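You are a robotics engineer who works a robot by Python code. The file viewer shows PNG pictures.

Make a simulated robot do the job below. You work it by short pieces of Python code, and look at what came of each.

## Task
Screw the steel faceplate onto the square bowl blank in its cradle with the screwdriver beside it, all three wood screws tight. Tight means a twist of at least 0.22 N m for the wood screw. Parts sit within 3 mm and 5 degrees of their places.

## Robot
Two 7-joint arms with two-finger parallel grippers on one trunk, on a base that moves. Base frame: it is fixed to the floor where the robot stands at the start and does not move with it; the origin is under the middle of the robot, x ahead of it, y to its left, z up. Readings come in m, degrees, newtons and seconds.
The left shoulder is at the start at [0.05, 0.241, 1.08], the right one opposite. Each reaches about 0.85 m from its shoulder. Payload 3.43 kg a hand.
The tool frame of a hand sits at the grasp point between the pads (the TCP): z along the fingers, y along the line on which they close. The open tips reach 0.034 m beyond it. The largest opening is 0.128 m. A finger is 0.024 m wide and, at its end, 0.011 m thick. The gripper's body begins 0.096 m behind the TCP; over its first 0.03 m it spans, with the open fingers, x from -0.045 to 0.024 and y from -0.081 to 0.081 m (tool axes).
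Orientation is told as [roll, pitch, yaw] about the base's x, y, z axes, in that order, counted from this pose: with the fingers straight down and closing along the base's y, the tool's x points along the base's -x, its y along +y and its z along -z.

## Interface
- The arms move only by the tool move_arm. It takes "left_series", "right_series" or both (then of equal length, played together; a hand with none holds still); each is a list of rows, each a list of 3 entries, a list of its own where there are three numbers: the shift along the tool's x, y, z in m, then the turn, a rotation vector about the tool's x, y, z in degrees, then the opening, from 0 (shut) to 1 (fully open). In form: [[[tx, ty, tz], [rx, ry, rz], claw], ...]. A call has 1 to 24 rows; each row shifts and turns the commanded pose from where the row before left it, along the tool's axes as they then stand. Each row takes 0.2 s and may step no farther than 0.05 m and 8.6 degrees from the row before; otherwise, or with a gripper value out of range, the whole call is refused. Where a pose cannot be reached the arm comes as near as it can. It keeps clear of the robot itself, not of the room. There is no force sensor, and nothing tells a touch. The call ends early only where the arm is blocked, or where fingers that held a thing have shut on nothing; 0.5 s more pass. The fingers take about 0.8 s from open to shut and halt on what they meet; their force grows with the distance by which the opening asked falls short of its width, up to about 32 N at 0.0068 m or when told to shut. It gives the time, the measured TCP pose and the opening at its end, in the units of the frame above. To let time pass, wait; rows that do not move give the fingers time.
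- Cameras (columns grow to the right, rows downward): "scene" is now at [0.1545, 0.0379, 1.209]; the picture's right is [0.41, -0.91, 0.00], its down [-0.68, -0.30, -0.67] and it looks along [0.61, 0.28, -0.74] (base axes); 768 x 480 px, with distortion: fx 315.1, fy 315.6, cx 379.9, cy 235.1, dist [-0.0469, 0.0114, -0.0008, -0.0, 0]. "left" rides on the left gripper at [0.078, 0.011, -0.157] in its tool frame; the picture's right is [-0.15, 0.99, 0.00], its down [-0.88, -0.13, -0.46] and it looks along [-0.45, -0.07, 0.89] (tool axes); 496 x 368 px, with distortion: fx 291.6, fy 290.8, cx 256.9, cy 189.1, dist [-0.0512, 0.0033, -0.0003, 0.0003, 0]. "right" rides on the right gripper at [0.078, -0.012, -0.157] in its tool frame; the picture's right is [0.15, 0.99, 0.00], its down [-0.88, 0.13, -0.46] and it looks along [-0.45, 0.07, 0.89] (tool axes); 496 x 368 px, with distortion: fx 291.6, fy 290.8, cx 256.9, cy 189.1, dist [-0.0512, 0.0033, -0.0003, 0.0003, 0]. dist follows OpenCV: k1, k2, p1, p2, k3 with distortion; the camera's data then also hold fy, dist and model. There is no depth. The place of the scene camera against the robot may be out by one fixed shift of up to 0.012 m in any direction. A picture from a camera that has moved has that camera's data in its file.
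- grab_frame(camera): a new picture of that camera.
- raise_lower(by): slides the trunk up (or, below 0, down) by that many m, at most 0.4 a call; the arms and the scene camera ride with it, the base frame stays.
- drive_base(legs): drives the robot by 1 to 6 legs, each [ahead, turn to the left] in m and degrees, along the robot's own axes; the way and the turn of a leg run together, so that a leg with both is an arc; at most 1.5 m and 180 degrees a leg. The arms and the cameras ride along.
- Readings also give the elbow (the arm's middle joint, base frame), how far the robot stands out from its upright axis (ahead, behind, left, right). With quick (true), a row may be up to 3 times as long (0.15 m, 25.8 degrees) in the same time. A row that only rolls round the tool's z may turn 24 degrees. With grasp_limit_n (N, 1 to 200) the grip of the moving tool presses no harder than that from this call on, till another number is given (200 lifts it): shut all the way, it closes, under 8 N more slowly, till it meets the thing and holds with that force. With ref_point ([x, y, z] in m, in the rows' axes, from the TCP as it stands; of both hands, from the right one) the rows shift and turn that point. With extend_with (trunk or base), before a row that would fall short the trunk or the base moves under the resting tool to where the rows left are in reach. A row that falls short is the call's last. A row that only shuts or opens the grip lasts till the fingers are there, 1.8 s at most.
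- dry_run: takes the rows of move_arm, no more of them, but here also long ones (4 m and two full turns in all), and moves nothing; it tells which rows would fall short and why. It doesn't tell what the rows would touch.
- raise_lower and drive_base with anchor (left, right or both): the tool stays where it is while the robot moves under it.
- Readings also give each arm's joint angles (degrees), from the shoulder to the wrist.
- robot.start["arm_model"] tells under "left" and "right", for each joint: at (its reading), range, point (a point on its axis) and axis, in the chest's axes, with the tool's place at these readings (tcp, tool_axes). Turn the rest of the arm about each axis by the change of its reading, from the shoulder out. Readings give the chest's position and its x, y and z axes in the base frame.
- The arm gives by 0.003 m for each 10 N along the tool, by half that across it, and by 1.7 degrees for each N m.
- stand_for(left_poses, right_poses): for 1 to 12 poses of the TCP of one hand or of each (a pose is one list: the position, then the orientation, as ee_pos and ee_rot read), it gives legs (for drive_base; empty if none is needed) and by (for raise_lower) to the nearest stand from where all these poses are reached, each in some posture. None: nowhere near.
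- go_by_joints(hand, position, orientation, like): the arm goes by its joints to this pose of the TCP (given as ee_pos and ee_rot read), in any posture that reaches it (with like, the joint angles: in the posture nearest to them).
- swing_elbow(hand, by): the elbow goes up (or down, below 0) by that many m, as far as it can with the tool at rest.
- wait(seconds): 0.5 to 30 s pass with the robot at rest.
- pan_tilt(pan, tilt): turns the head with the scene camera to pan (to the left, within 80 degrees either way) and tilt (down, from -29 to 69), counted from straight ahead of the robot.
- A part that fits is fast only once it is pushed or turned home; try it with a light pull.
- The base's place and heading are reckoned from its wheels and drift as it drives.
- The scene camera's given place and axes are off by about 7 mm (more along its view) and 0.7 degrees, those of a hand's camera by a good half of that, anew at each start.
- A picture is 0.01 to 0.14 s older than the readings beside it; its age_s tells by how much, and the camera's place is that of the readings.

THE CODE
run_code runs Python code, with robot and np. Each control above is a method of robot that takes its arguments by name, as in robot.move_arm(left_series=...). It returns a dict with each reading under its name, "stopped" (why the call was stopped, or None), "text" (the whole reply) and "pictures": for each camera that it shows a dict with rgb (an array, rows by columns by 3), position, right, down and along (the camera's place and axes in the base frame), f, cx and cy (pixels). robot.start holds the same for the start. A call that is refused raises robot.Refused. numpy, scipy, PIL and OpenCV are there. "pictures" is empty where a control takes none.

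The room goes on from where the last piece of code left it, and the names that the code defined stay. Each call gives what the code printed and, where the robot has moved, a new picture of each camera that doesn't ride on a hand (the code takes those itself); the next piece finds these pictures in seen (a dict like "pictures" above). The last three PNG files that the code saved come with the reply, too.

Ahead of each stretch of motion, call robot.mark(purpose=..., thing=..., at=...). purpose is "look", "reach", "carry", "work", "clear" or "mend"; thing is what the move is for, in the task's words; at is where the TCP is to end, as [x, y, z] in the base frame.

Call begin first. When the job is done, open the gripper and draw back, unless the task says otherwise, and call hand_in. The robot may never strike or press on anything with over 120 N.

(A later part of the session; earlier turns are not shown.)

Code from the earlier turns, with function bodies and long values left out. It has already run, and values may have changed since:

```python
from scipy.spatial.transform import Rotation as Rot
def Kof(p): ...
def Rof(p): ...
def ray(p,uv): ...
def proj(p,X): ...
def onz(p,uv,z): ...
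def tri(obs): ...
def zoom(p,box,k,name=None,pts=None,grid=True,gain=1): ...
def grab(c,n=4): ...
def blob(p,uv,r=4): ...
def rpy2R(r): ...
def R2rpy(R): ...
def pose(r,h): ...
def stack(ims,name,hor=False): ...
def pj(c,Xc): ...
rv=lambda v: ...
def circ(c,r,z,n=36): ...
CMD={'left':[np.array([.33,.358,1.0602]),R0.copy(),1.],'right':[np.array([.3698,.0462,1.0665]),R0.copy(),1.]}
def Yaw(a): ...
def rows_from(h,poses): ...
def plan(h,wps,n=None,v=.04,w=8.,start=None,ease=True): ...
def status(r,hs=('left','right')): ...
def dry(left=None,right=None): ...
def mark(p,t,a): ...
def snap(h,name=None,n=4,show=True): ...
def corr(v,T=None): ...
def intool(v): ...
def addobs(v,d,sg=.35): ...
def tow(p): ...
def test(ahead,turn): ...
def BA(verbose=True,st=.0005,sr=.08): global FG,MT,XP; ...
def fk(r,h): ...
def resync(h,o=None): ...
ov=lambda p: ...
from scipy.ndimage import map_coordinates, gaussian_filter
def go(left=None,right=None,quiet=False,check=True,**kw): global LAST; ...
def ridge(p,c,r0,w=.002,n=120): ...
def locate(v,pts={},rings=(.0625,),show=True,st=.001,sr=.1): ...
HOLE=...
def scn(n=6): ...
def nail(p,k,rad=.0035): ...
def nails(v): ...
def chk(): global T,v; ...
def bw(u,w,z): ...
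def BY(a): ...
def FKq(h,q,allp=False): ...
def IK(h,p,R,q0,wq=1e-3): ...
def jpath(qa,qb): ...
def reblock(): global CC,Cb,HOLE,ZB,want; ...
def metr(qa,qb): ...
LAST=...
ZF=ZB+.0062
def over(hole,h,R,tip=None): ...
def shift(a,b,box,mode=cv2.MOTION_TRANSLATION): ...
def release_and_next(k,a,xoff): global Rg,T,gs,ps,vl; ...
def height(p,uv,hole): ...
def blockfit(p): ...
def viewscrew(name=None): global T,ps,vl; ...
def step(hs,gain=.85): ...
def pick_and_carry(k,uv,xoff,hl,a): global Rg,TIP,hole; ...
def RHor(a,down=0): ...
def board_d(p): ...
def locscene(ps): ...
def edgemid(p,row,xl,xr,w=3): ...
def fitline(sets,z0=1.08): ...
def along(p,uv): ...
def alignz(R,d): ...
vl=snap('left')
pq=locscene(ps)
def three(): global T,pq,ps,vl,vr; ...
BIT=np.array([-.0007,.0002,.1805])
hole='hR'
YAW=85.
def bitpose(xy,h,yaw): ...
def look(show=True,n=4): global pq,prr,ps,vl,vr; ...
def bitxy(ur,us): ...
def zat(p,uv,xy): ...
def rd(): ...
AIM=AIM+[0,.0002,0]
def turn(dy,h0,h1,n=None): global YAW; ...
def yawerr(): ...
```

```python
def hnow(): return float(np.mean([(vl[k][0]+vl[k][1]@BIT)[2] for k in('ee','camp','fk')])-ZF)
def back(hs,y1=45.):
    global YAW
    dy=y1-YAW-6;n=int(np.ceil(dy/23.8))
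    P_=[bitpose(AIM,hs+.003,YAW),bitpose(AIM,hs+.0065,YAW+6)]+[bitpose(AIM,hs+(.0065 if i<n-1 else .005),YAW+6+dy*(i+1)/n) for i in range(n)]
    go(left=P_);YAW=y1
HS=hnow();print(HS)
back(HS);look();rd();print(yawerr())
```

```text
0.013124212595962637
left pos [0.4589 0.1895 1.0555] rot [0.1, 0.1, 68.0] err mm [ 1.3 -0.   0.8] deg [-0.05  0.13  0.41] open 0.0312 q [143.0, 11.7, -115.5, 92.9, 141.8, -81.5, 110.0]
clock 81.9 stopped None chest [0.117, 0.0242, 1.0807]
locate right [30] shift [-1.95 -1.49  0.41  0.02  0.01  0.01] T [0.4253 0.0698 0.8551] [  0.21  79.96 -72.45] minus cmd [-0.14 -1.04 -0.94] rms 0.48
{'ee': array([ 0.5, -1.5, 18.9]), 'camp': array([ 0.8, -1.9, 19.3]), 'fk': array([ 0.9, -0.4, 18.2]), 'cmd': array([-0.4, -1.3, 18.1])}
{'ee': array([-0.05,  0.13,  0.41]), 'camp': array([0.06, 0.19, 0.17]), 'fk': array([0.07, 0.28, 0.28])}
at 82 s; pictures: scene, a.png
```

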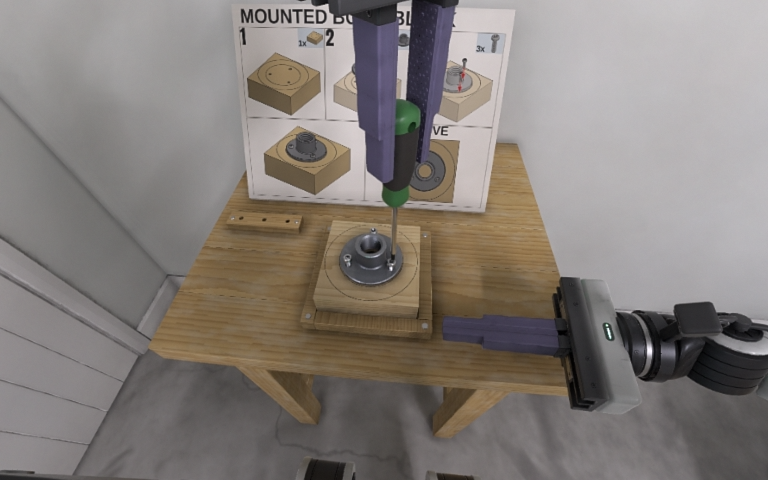

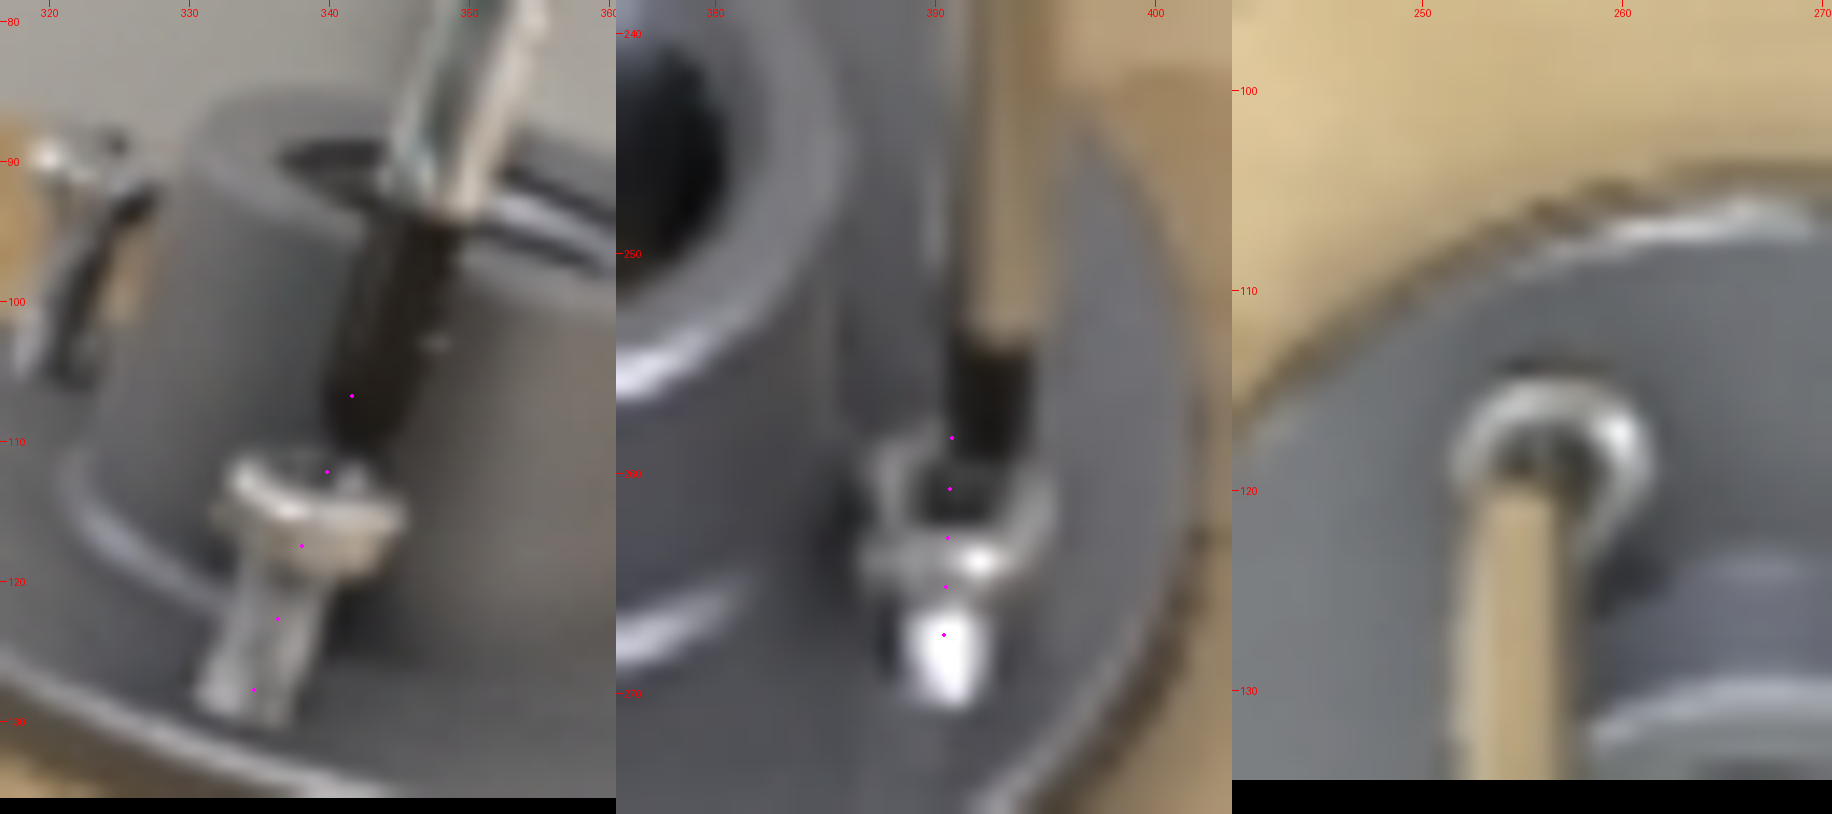

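```python
def lateral(p,htip):
    H=HOLE[hole];d=H[:2]-p['position'][:2];d/=np.linalg.norm(d);n=np.array([-d[1],d[0]])
    ss=np.arange(-.010,.01001,.00025);g=p['rgb'].astype(float)[...,2]
    pr=np.mean([map_coordinates(g,proj(p,np.c_[H[:2]+ss[:,None]*n,np.full(len(ss),ZF+htip+h)])[:,::-1].T,order=1) for h in np.arange(.006,.0121,.001)],0)
    pr=np.log(np.minimum(pr,pr.min()+35)+8)
    sc=[min(pr[i-16:i-12].mean(),pr[i+13:i+17].mean())*.5+(pr[i-16:i-12].mean()+pr[i+13:i+17].mean())*.25-pr[i-11:i+12].mean() for i in range(16,len(ss)-17)]
    return n,ss[16+int(np.argmax(sc))],max(sc)
TPX=np.array([255.2,118.3])
def biterr(show=True):
    ht=hnow()-.0017
    (n1,a,q1),(n2,b,q2)=lateral(prr,ht),lateral(pq,ht)
    e1=np.linalg.solve([n1,n2],[a,b])
    locate(vl,{},st=.002,show=False);e2=(onz(vl['c'],TPX,ZF+ht)-HOLE[hole])[:2]
    if show: print('bit off: side+scene',(e1*1e3).round(2),round(q1,2),round(q2,2),'hand cam',(e2*1e3).round(2),'tip h',round(ht*1e3,1))
    return e1,e2
biterr();print((bitxy((344.3,102),(392.6,256))-bitxy((338.6,115.5),(391,262)))*1e3)
```

```text
bit off: side+scene [ 0.98 -1.48] 0.47 0.44 hand cam [ 0.31 -2.55] tip h 17.1
[ 0.9566 -1.4108]
at 82 s; pictures: none, as the robot has not moved
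```

```python
PITCH=.0026
def stroke(hs,e,dy=-275.,pre=.0035,gain=.75):
    global YAW,AIM,HS
    AIM=AIM-np.r_[e,0]*gain;n=int(np.ceil(abs(dy)/23.8))
    P_=[bitpose(AIM,hs+.004,YAW),bitpose(AIM,hs,YAW),bitpose(AIM,hs-pre,YAW)]+[bitpose(AIM,hs-pre+PITCH*dy/360*(i+1)/n,YAW+dy*(i+1)/n) for i in range(n)]
    go(left=P_);YAW+=dy
    look();rd();h=hnow();print('advance mm',round((hs-h)*1e3,2),'h',round(h*1e3,2),'yaw lag',np.mean([v[2] for v in yawerr().values()]).round(2));HS=h
e1,e2=biterr()
stroke(HS,e1);biterr();print(proj(vl['c'],np.r_[HOLE[hole][:2],ZF+HS-.0017]))
```

```text
bit off: side+scene [ 0.98 -1.48] 0.47 0.44 hand cam [ 0.31 -2.55] tip h 17.1
left pos [0.4595 0.1908 1.0473] rot [0.2, 0.2, 153.8] err mm [ 1.9 -0.4  3.1] deg [-0.27 -0.09  1.21] open 0.0311 q [112.9, 16.3, -79.5, 94.0, 114.0, -104.1, -145.9]
clock 85.4 stopped None chest [0.1161, 0.0241, 1.0794]
locate right [32] shift [-1.76 -1.19  0.53  0.    0.04  0.01] T [0.4253 0.0698 0.8554] [  0.22  79.95 -72.39] minus cmd [-0.16 -1.08 -0.61] rms 0.43
{'ee': array([ 1. , -1.5, 10.7]), 'camp': array([ 2.2, -1.1, 10.9]), 'fk': array([ 0.9, -0.2, 10.7]), 'cmd': array([-1.1, -0.2,  7.6])}
advance mm 2.35 h 10.78 yaw lag 1.14
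bit off: side+scene [-0.  0.] 0.41 0.44 hand cam [ 0.56 -0.77] tip h 9.1
[254.9408 119.0611]
at 85 s; pictures: scene, a.png
```

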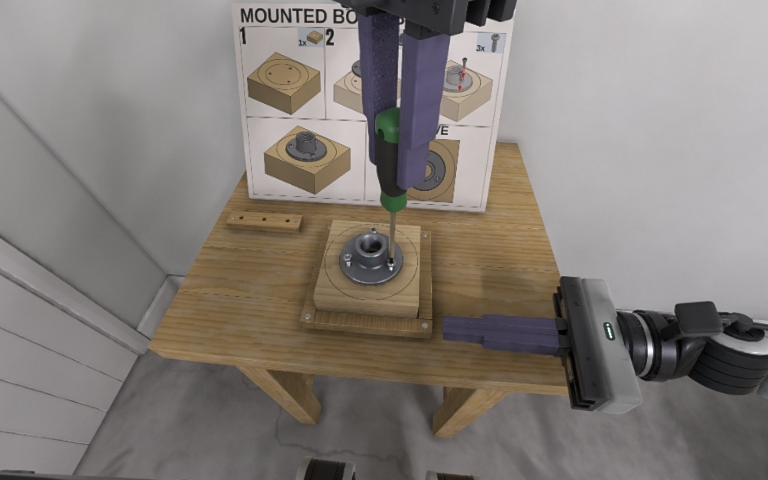

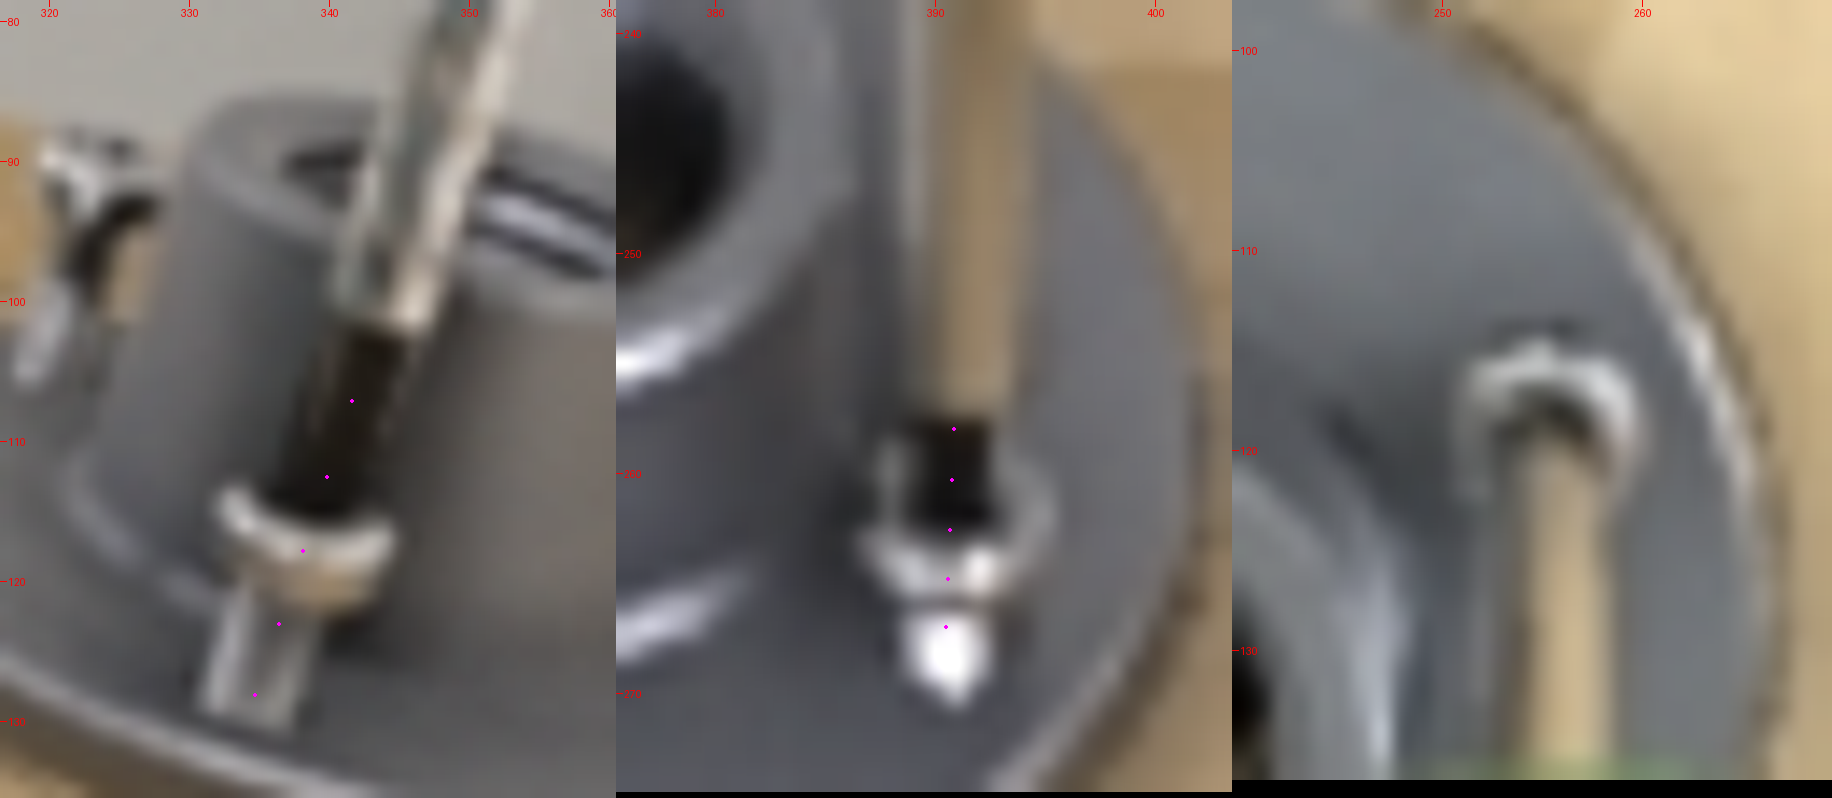

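```python
TPX=np.array([254.95,119.1])
def side(k=9):
    c=proj(prr,np.r_[HOLE[hole][:2],ZF+.012]);return zoom(prr,(c[0]-16,c[1]-24,c[0]+16,c[1]+22),k,None,proj(prr,[np.r_[HOLE[hole][:2],ZF+h] for h in(0,.005,.010,.015)]),gain=1.5)
def cycles(n,dy=-275.):
    ims=[]
    for i in range(n):
        if YAW<0: back(HS)
        look(False);e1,e2=biterr();ims.append(side());print('free lag',np.mean([v[2] for v in yawerr().values()]).round(2))
        if np.linalg.norm(e1-e2)>.0013 or np.linalg.norm(e1)>.003: print('check');break
        h0=HS;stroke(HS,(e1+e2)/2,dy,gain=.6);ims.append(side())
        if abs(h0-HS+PITCH*dy/360)>.0011: print('odd advance');break
    stack(ims,'r.png',True)
cycles(3)
```

```text
left pos [0.4563 0.1903 1.0536] rot [0.0, 0.2, 67.7] err mm [-0.5 -0.3  1.3] deg [-0.18  0.08  0.11] open 0.0312 q [142.5, 12.4, -114.8, 93.6, 140.9, -81.5, 110.5]
clock 88.7 stopped None chest [0.1168, 0.0236, 1.0806]
bit off: side+scene [0.01 0.56] 0.42 0.32 hand cam [-0.08 -0.79] tip h 15.1
free lag 0.07
check
at 89 s; pictures: scene, r.png
```

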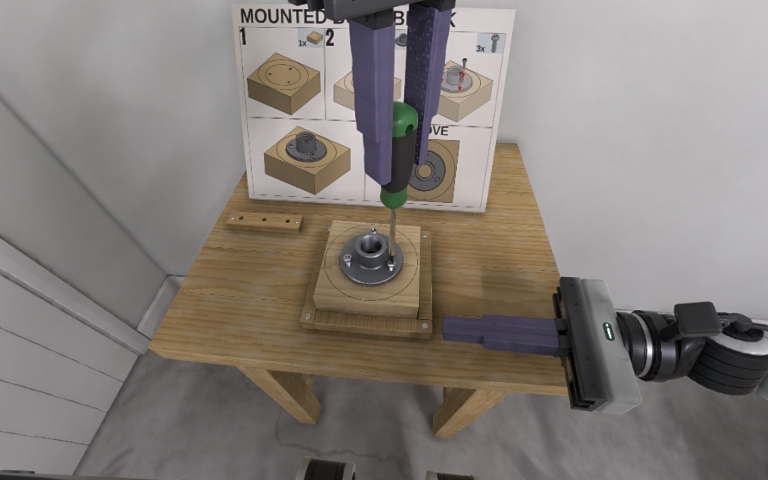

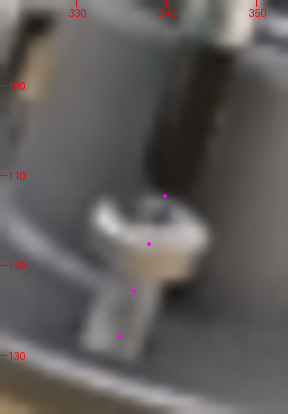

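```python
def cycles(n,dy=-275.):
    ims=[]
    for i in range(n):
        if YAW<0: back(HS)
        look(False);e1,e2=biterr();ims.append(side());print('free lag',np.mean([v[2] for v in yawerr().values()]).round(2))
        if np.linalg.norm(e1-e2)>.0019 or np.linalg.norm(e1)>.003: print('check');look();break
        h0=HS;stroke(HS,e1*.7+e2*.3,dy,gain=.6);ims.append(side())
        if abs(h0-HS+PITCH*dy/360)>.0011: print('odd advance');break
    stack(ims,'r.png',True)
cycles(3)
```

```text
bit off: side+scene [0.01 0.56] 0.42 0.32 hand cam [-0.08 -0.79] tip h 15.1
free lag 0.07
left pos [0.4599 0.1897 1.0453] rot [0.1, 0.1, 153.7] err mm [ 2.3 -1.4  3.4] deg [-0.13 -0.04  1.11] open 0.0312 q [112.2, 16.0, -79.0, 94.2, 113.3, -104.5, -145.3]
clock 92.2 stopped None chest [0.1164, 0.0233, 1.0801]
locate right [33] shift [-1.52 -1.68  0.58  0.    0.04  0.01] T [0.425  0.0698 0.8555] [  0.41  79.95 -72.26] minus cmd [-0.41 -1.06 -0.51] rms 0.49
{'ee': array([ 1.3, -2.1,  8.7]), 'camp': array([ 1.6, -1. , 10.1]), 'fk': array([ 1.3, -1. ,  9.1]), 'cmd': array([-1.1, -0.3,  5.3])}
advance mm 1.46 h 9.32 yaw lag 1.19
left pos [0.4561 0.1895 1.0499] rot [0.3, 0.0, 67.9] err mm [-0.8 -1.  -1. ] deg [0.11 0.28 0.31] open 0.0312 q [142.5, 12.2, -115.1, 94.0, 140.9, -81.0, 110.8]
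clock 95.4 stopped None chest [0.1169, 0.0235, 1.0811]
bit off: side+scene [0.03 1.94] 0.36 0.31 hand cam [-0.84 -0.56] tip h 12.3
free lag 0.29
check
locate right [34] shift [-1.18 -1.58  0.32  0.03  0.04  0.  ] T [0.4257 0.0701 0.855 ] [  0.08  79.98 -72.49] minus cmd [ 0.28 -0.78 -1.01] rms 0.4
at 95 s; pictures: scene, a.png, r.png
```

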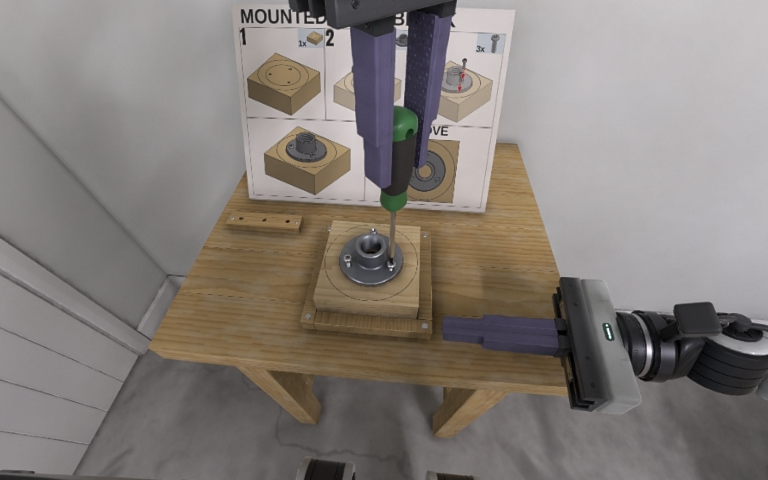

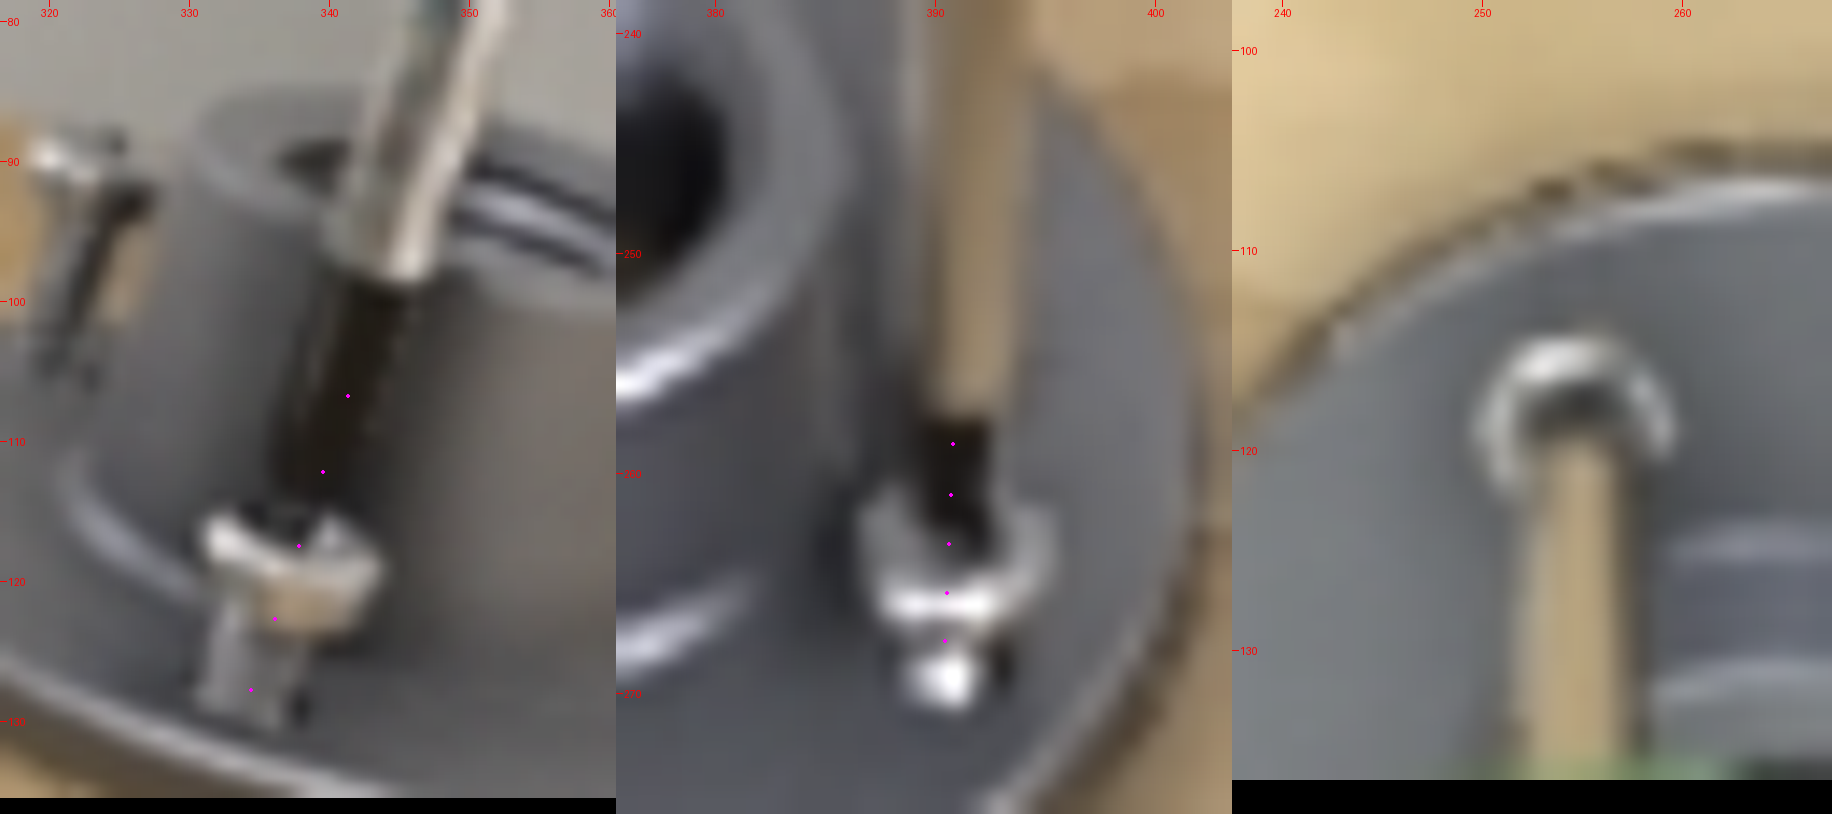

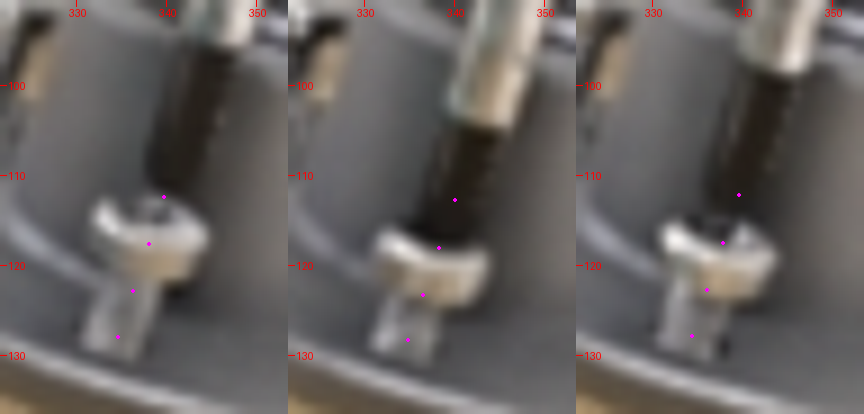

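```python
def biterr(show=True):
    ht=hnow()-.0017
    (n1,a,q1),(n2,b,q2)=lateral(prr,ht),lateral(pq,ht)
    locate(vl,{},st=.002,show=False);e2=(onz(vl['c'],TPX,ZF+ht)-HOLE[hole])[:2]+HB
    A=[np.array([1,0.]),np.array([0,1.])];y=list(e2);ok=0
    for n,v,q,w,qm in((n1,a,q1,1.4,.25),(n2,b,q2,1.,.38)):
        if q>qm and abs(v-n@e2)<.0015: A.append(n*w);y.append(v*w);ok+=1
    e=np.linalg.lstsq(np.array(A),np.array(y),rcond=None)[0]
    if show: print('bit off',(e*1e3).round(2),'| side',round(a*1e3,2),round(n1@e2*1e3,2),round(q1,2),'scene',round(b*1e3,2),round(n2@e2*1e3,2),round(q2,2),'tip h',round(ht*1e3,1))
    return e,ok
HB=np.array([.0002,.0003])
def stroke(hs,e,dy=-275.,pre=.0035,gain=.6):
    global YAW,AIM,HS
    AIM=AIM-np.r_[e,0]*gain;n=int(np.ceil(abs(dy)/23.8))
    P_=[bitpose(AIM,hs+.004,YAW),bitpose(AIM,hs,YAW),bitpose(AIM,hs-pre,YAW)]+[bitpose(AIM,hs-pre+PITCH*dy/360*(i+1)/n,YAW+dy*(i+1)/n) for i in range(n)]
    go(left=P_);YAW+=dy
    look(False);h=hnow();print('advance mm',round((hs-h)*1e3,2),'h',round(h*1e3,2),'yaw lag',np.mean([v[2] for v in yawerr().values()]).round(2),'black top',blacktop());HS=h
def blacktop():
    H=HOLE[hole];d=H[:2]-prr['position'][:2];d/=np.linalg.norm(d);n=np.array([-d[1],d[0]]);hh=hnow()+np.arange(.009,.018,.0001);g=prr['rgb'].astype(float)[...,0]
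    pr=np.mean([map_coordinates(g,proj(prr,np.c_[np.tile(H[:2]+n*o-d*.0028,(len(hh),1)),ZF+hh])[:,::-1].T,order=1) for o in(-.0015,-.0005,.0005,.0015)],0)
    return round(hh[np.argmax(gaussian_filter(np.gradient(pr),4))]*1e3,1)
def cycles(n,dy=-275.):
    ims=[]
    for i in range(n):
        if YAW<0: back(HS)
        look(False);e,ok=biterr();ims.append(side())
        if not ok or np.linalg.norm(e)>.003: print('check');break
        h0=HS;stroke(HS,e,dy);ims.append(side())
        if abs(h0-HS+PITCH*dy/360)>.0012: print('odd advance');break
    stack(ims,'r.png',True);look()
cycles(2)
```

```text
bit off [-0.55 -0.25] | side 0.5 0.63 0.36 scene 1.75 0.04 0.31 tip h 12.3
left pos [0.4575 0.1906 1.0435] rot [-0.3, 0.3, 153.9] err mm [-0.5 -0.7  3.1] deg [ 0.13 -0.4   1.31] open 0.0312 q [112.4, 16.3, -79.5, 95.2, 113.2, -103.7, -144.9]
clock 98.7 stopped None chest [0.1163, 0.0234, 1.0811]
advance mm 1.96 h 7.35 yaw lag 1.27 black top 21.9
left pos [0.4561 0.1911 1.0478] rot [0.2, -0.2, 67.9] err mm [-1.1  0.4 -1.1] deg [0.26 0.11 0.31] open 0.0312 q [142.9, 12.1, -115.7, 94.5, 141.2, -80.2, 110.7]
clock 102.0 stopped None chest [0.1168, 0.0236, 1.0807]
bit off [-0.37  0.02] | side 0.25 0.6 0.36 scene 2.0 0.27 0.26 tip h 9.7
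left pos [0.4588 0.1906 1.0415] rot [0.2, 0.3, 153.9] err mm [ 0.6 -0.7  3.1] deg [-0.31 -0.18  1.31] open 0.0312 q [112.7, 16.6, -80.1, 95.0, 113.8, -103.2, -145.4]
clock 105.4 stopped None chest [0.1149, 0.0237, 1.0808]
advance mm 1.5 h 5.85 yaw lag 1.25 black top 19.9
locate right [31] shift [-1.14 -2.22 -0.08  0.02  0.02  0.  ] T [0.425  0.0702 0.8552] [  0.14  80.   -72.57] minus cmd [-0.41 -0.65 -0.81] rms 0.43
at 105 s; pictures: scene, r.png, a.png
```

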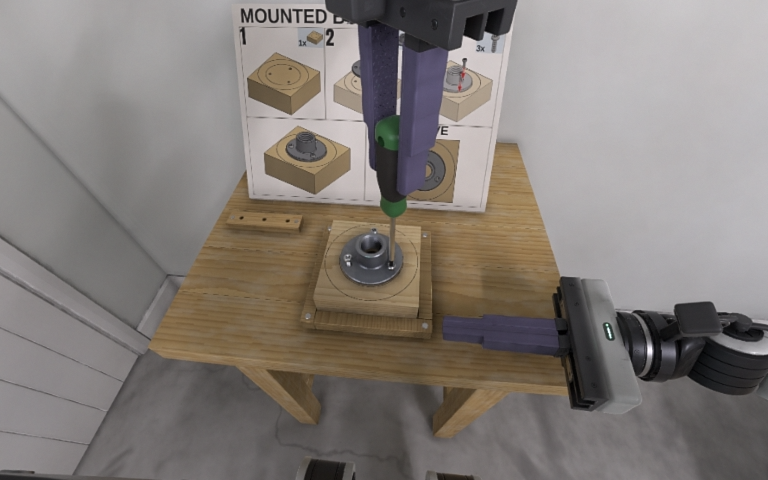

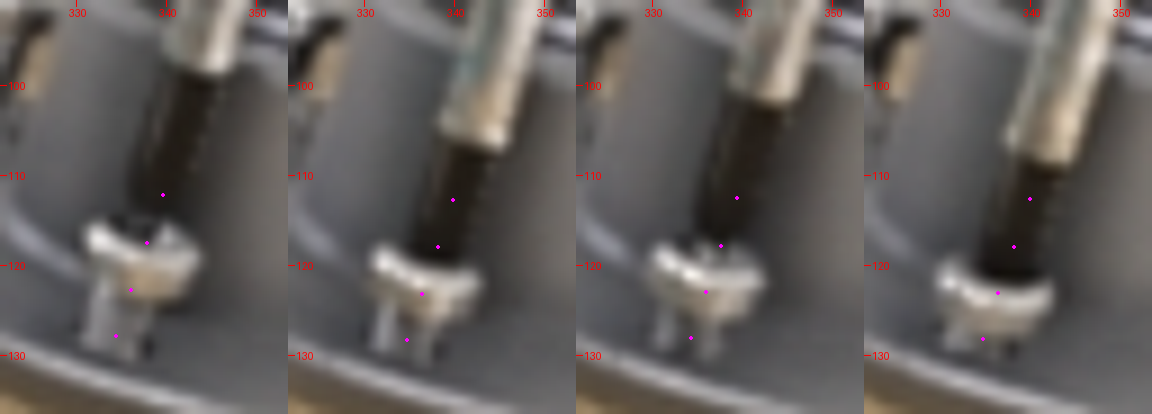

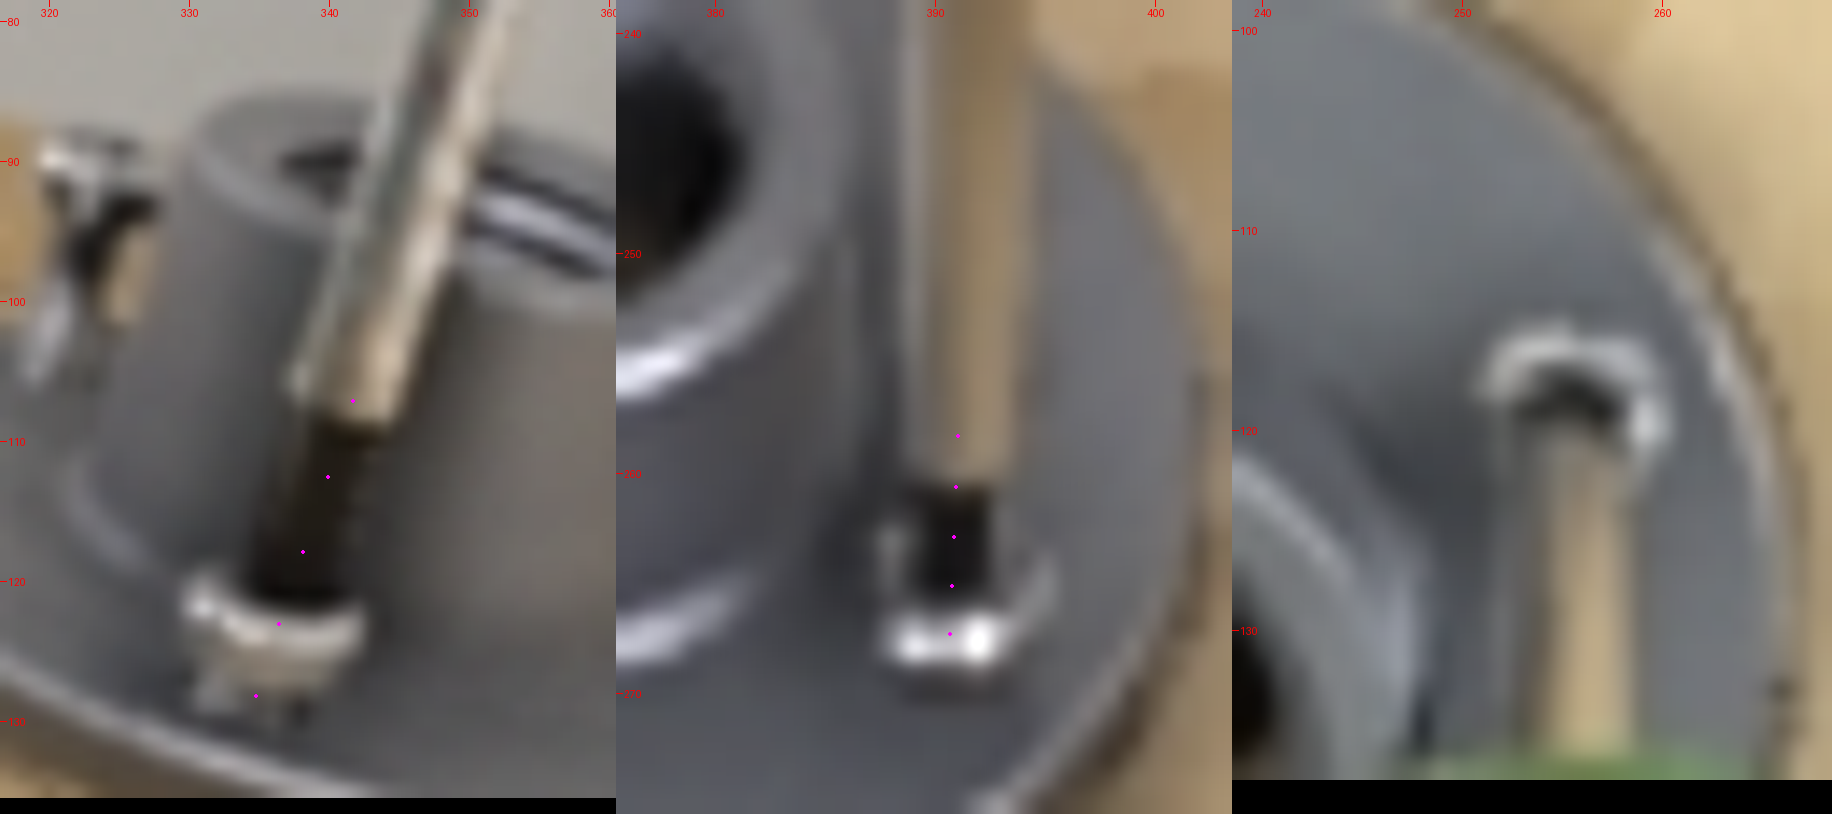

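```python
def close(n=12,k=24):
    look(False,n);H=HOLE[hole];c=proj(prr,np.r_[H[:2],ZF+.004]);m=np.r_[circ(H,.005,ZF,20)];c2=proj(pq,np.r_[H[:2],ZF+.004])
    stack([zoom(prr,(c[0]-13,c[1]-18,c[0]+13,c[1]+12),k,None,None,gain=1.8),zoom(prr,(c[0]-13,c[1]-18,c[0]+13,c[1]+12),k,None,proj(prr,m),gain=1.8),zoom(pq,(c2[0]-10,c2[1]-14,c2[0]+10,c2[1]+10),30,None,proj(pq,m),gain=1.5)],'a.png',True)
close()
```

```text
at 105 s; pictures: a.png
```

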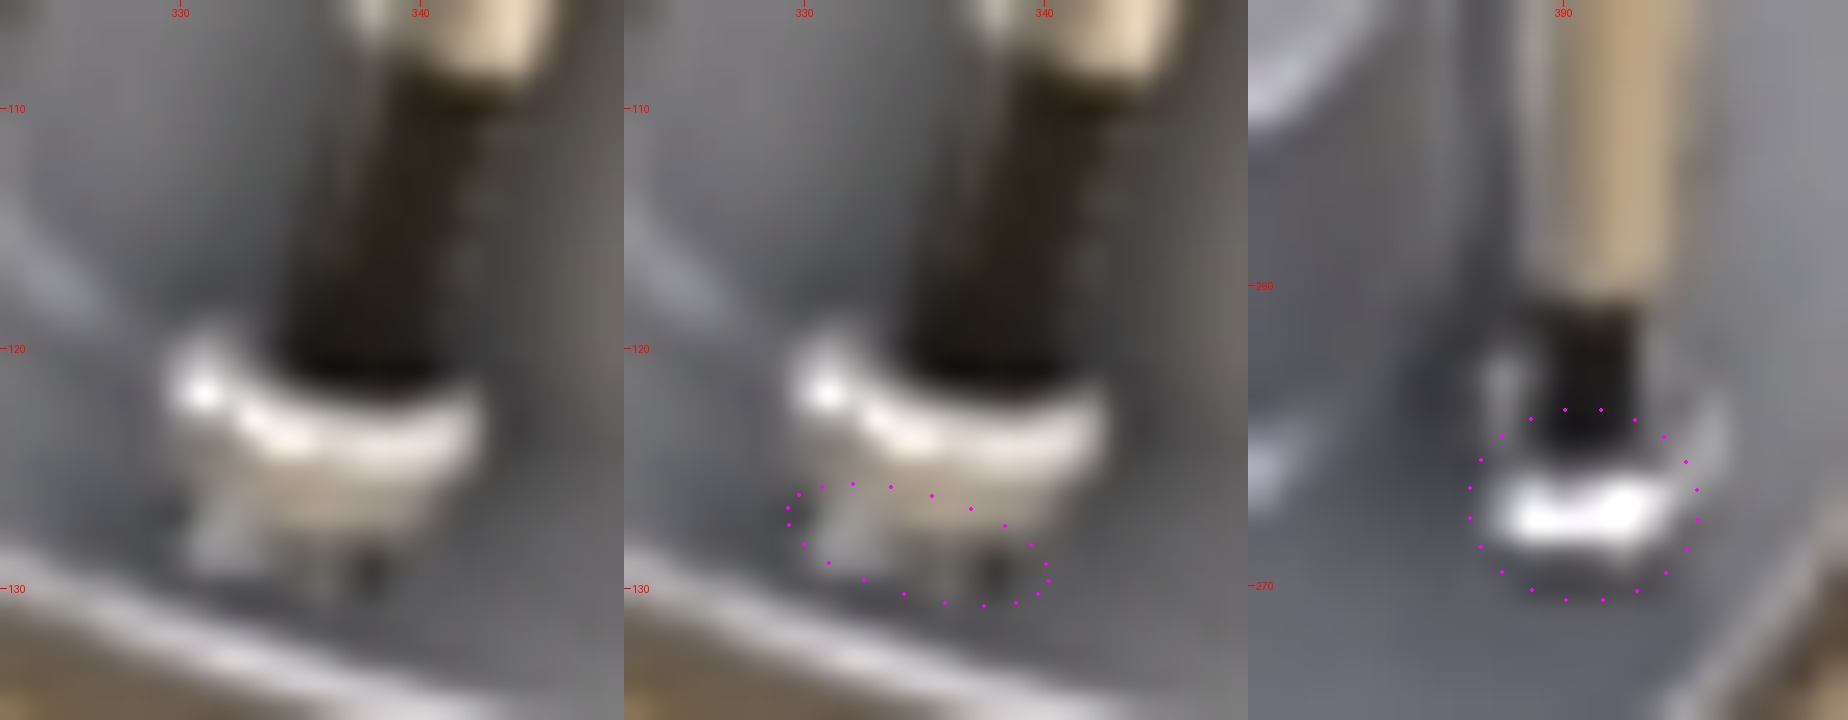

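```python
PITCH=.0025
cycles(1,-215.);close()
def lag(): return np.mean([v[2] for v in yawerr().values()]).round(2)
```

```text
left pos [0.458  0.1906 1.0475] rot [0.2, -0.3, 67.8] err mm [ 0.6 -0.1  0.1] deg [0.35 0.07 0.21] open 0.0312 q [142.0, 12.4, -114.8, 94.3, 140.2, -80.9, 111.2]
clock 108.6 stopped None chest [0.1152, 0.024, 1.0797]
bit off [0.3  1.34] | side -0.25 -0.33 0.41 scene 2.75 1.07 0.42 tip h 9.1
left pos [0.4581 0.1913 1.0405] rot [0.5, 0.1, -147.2] err mm [0.3 0.2 3.1] deg [-0.37 -0.35  0.21] open 0.0312 q [111.5, 16.8, -79.2, 95.6, 112.7, -103.6, -86.1]
clock 111.6 stopped None chest [0.1156, 0.0232, 1.0806]
advance mm 2.2 h 3.65 yaw lag 0.16 black top 18.3
locate right [39] shift [-0.86 -1.82 -0.23  0.01  0.03  0.  ] T [0.4254 0.0707 0.8551] [ -0.12  80.   -72.84] minus cmd [ 0.02 -0.12 -0.92] rms 0.37
at 112 s; pictures: scene, r.png, a.png
```

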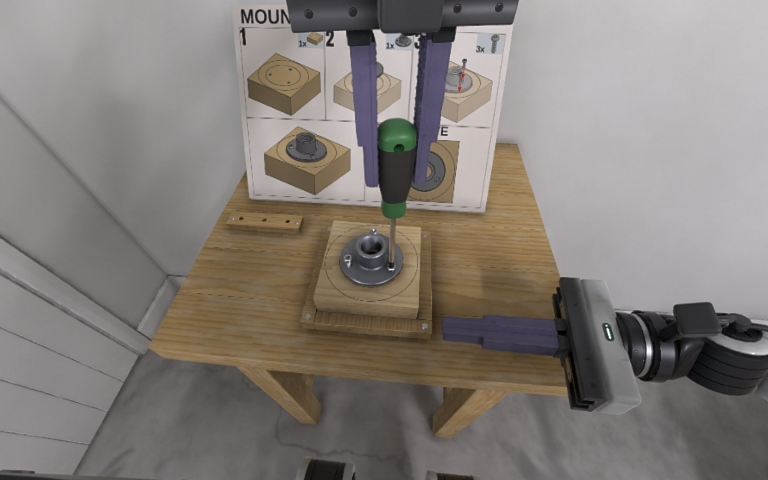

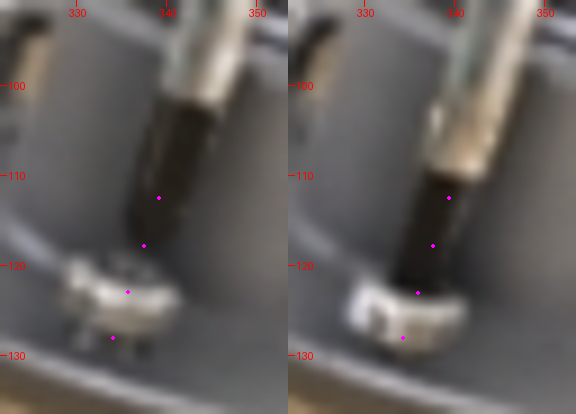

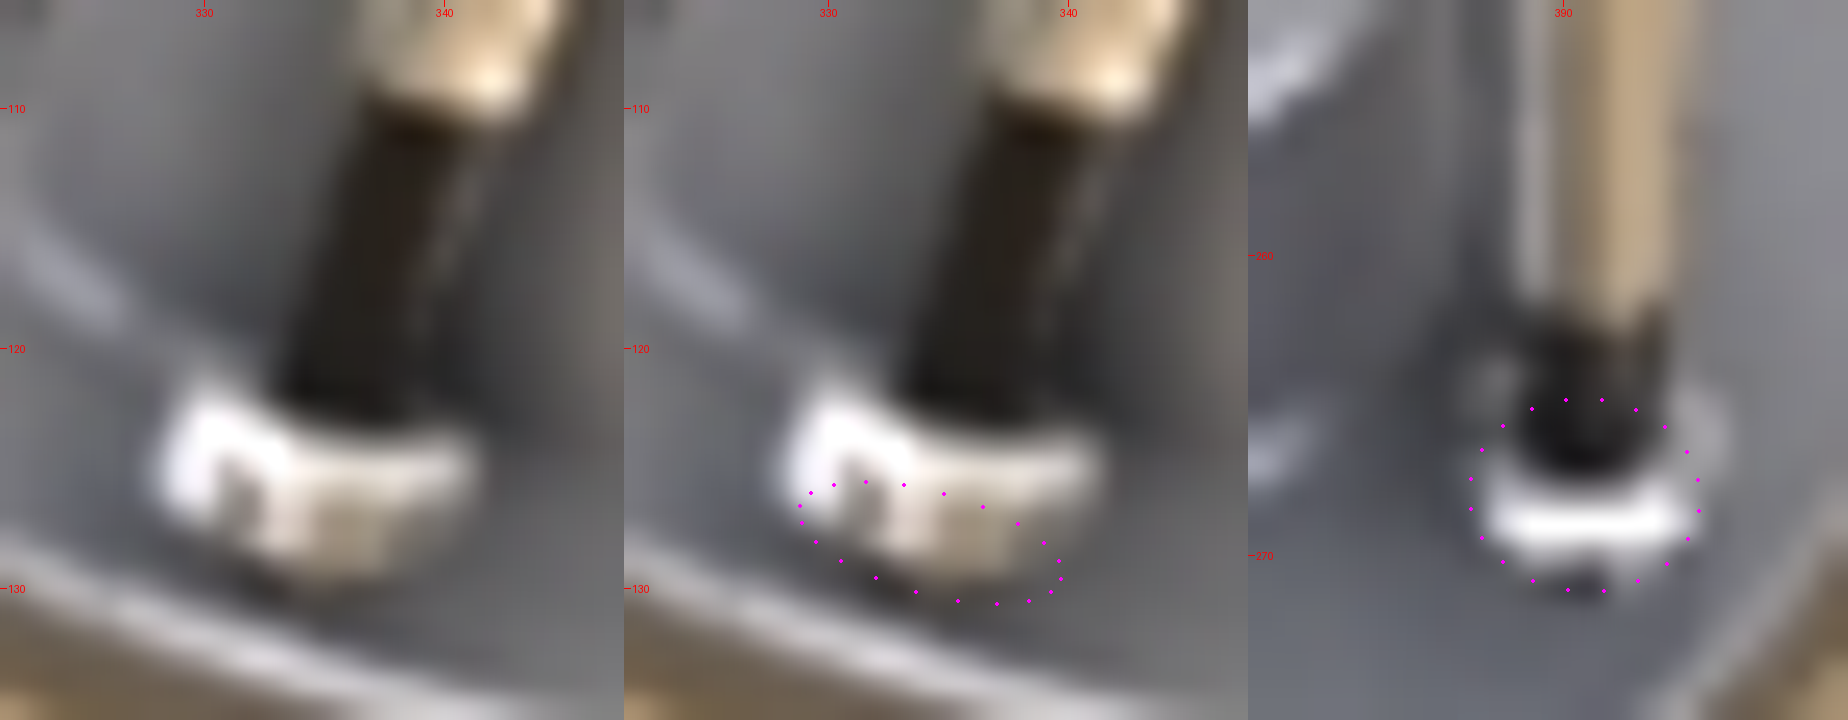

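```python
def holepx():
    a=vl['pic']['rgb'].astype(float)[165:186,232:272,1];m=np.zeros_like(a);m[7:]=np.clip(np.median(a[14:])*.62-a[7:],0,None)
    gm=(vl['pic']['rgb'][165:186,232:272,1].astype(float)-vl['pic']['rgb'][165:186,232:272,0])>5;m*=gm
    return round(float((m*np.arange(232,272)).sum()/m.sum()),2)
REC=[]
def twist(d,n=None,dh=None):
    global YAW
    h0=(CMD['left'][0]+CMD['left'][1]@BIT)[2]-ZF;dh=-PITCH*d/360 if dh is None else dh;n=n or max(1,int(np.ceil(abs(d)/12.6)))
    go(left=[bitpose(AIM,h0+dh*(i+1)/n,YAW-d*(i+1)/n) for i in range(n)],quiet=True);YAW-=d
    look(False);print('yaw',YAW,'lag',[float(v[2]) for v in yawerr().values()],'h',round(hnow()*1e3,2),'press mm',round((hnow()-h0-dh)*1e3,1),'black',blacktop(),'handle',holepx(),'open',LAST['left_opening'],'q7',LAST['left_joint angles'][6],'t',LAST['clock'])
    REC.append(stack([side(8),zoom(vl['c'],(222,150,286,200),4)]))
    stack(REC[-7:],'r.png',True);return lag()
print(holepx())
for i in range(3):
    if twist(25)>.6: break
close()
```

```text
248.98
yaw -195.0 lag [0.51, 0.43, 0.46] h 4.14 press mm 3.5 black 18.1 handle 249.16 open 0.0312 q7 -111.1 t 112.3
Traceback (most recent call last):
  File "code79", line 16, in <module>
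    if twist(25)>.6: break
       ~~~~~^^^^
  File "code79", line 12, in twist
    REC.append(stack([side(8),zoom(vl['c'],(222,150,286,200),4)]))
               ~~~~~^^^^^^^^^^^^^^^^^^^^^^^^^^^^^^^^^^^^^^^^^^^^^
TypeError: stack() missing 1 required positional argument: 'name'
at 112 s; pictures: scene
```

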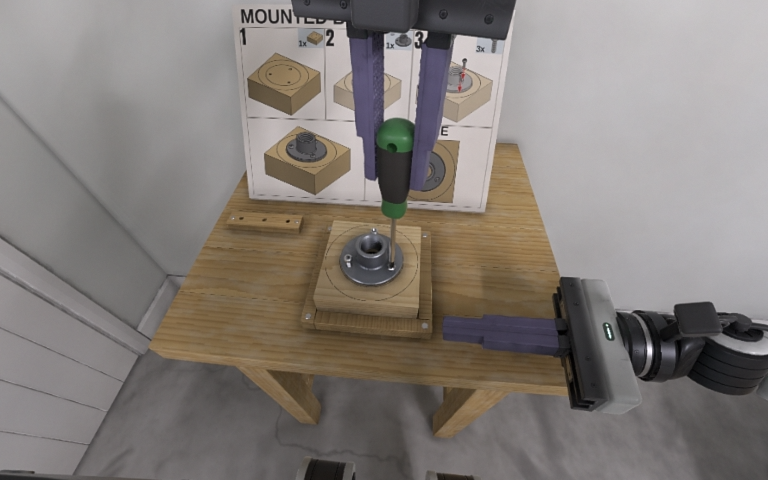

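```python
_st=stack
def stack(ims,name=None,hor=False): return _st(ims,name,hor)
def report(hc):
    look(False);print('yaw',YAW,'lag',[float(v[2]) for v in yawerr().values()],'h',round(hnow()*1e3,2),'press mm',round((hnow()-hc)*1e3,1),'black',blacktop(),'handle',holepx(),'open',LAST['left_opening'],'q7',LAST['left_joint angles'][6],'t',LAST['clock'])
    REC.append(stack([side(8),zoom(vl['c'],(222,150,286,200),4)]));stack(REC[-7:],'r.png',True);return lag()
def twist(d,dh=None):
    global YAW
    h0=(CMD['left'][0]+CMD['left'][1]@BIT)[2]-ZF;dh=-PITCH*d/360 if dh is None else dh;n=max(1,int(np.ceil(abs(d)/14)))
    fr=[(i+1)/n*(1-.6/abs(d)) for i in range(n)]+[1]
    go(left=[bitpose(AIM,h0+dh*f,YAW-d*f) for f in fr],quiet=True);YAW-=d
    return report(h0+dh)
for i in range(2):
    if twist(26)>.6: break
close()
```

```text
yaw -221.0 lag [0.51, 0.44, 0.51] h 3.81 press mm 3.3 black 17.9 handle 249.49 open 0.0312 q7 -136.7 t 113.2
yaw -247.0 lag [0.31, 0.47, 0.4] h 3.28 press mm 3.0 black 17.7 handle 251.51 open 0.0312 q7 -162.0 t 114.3
at 114 s; pictures: scene, r.png, a.png
```

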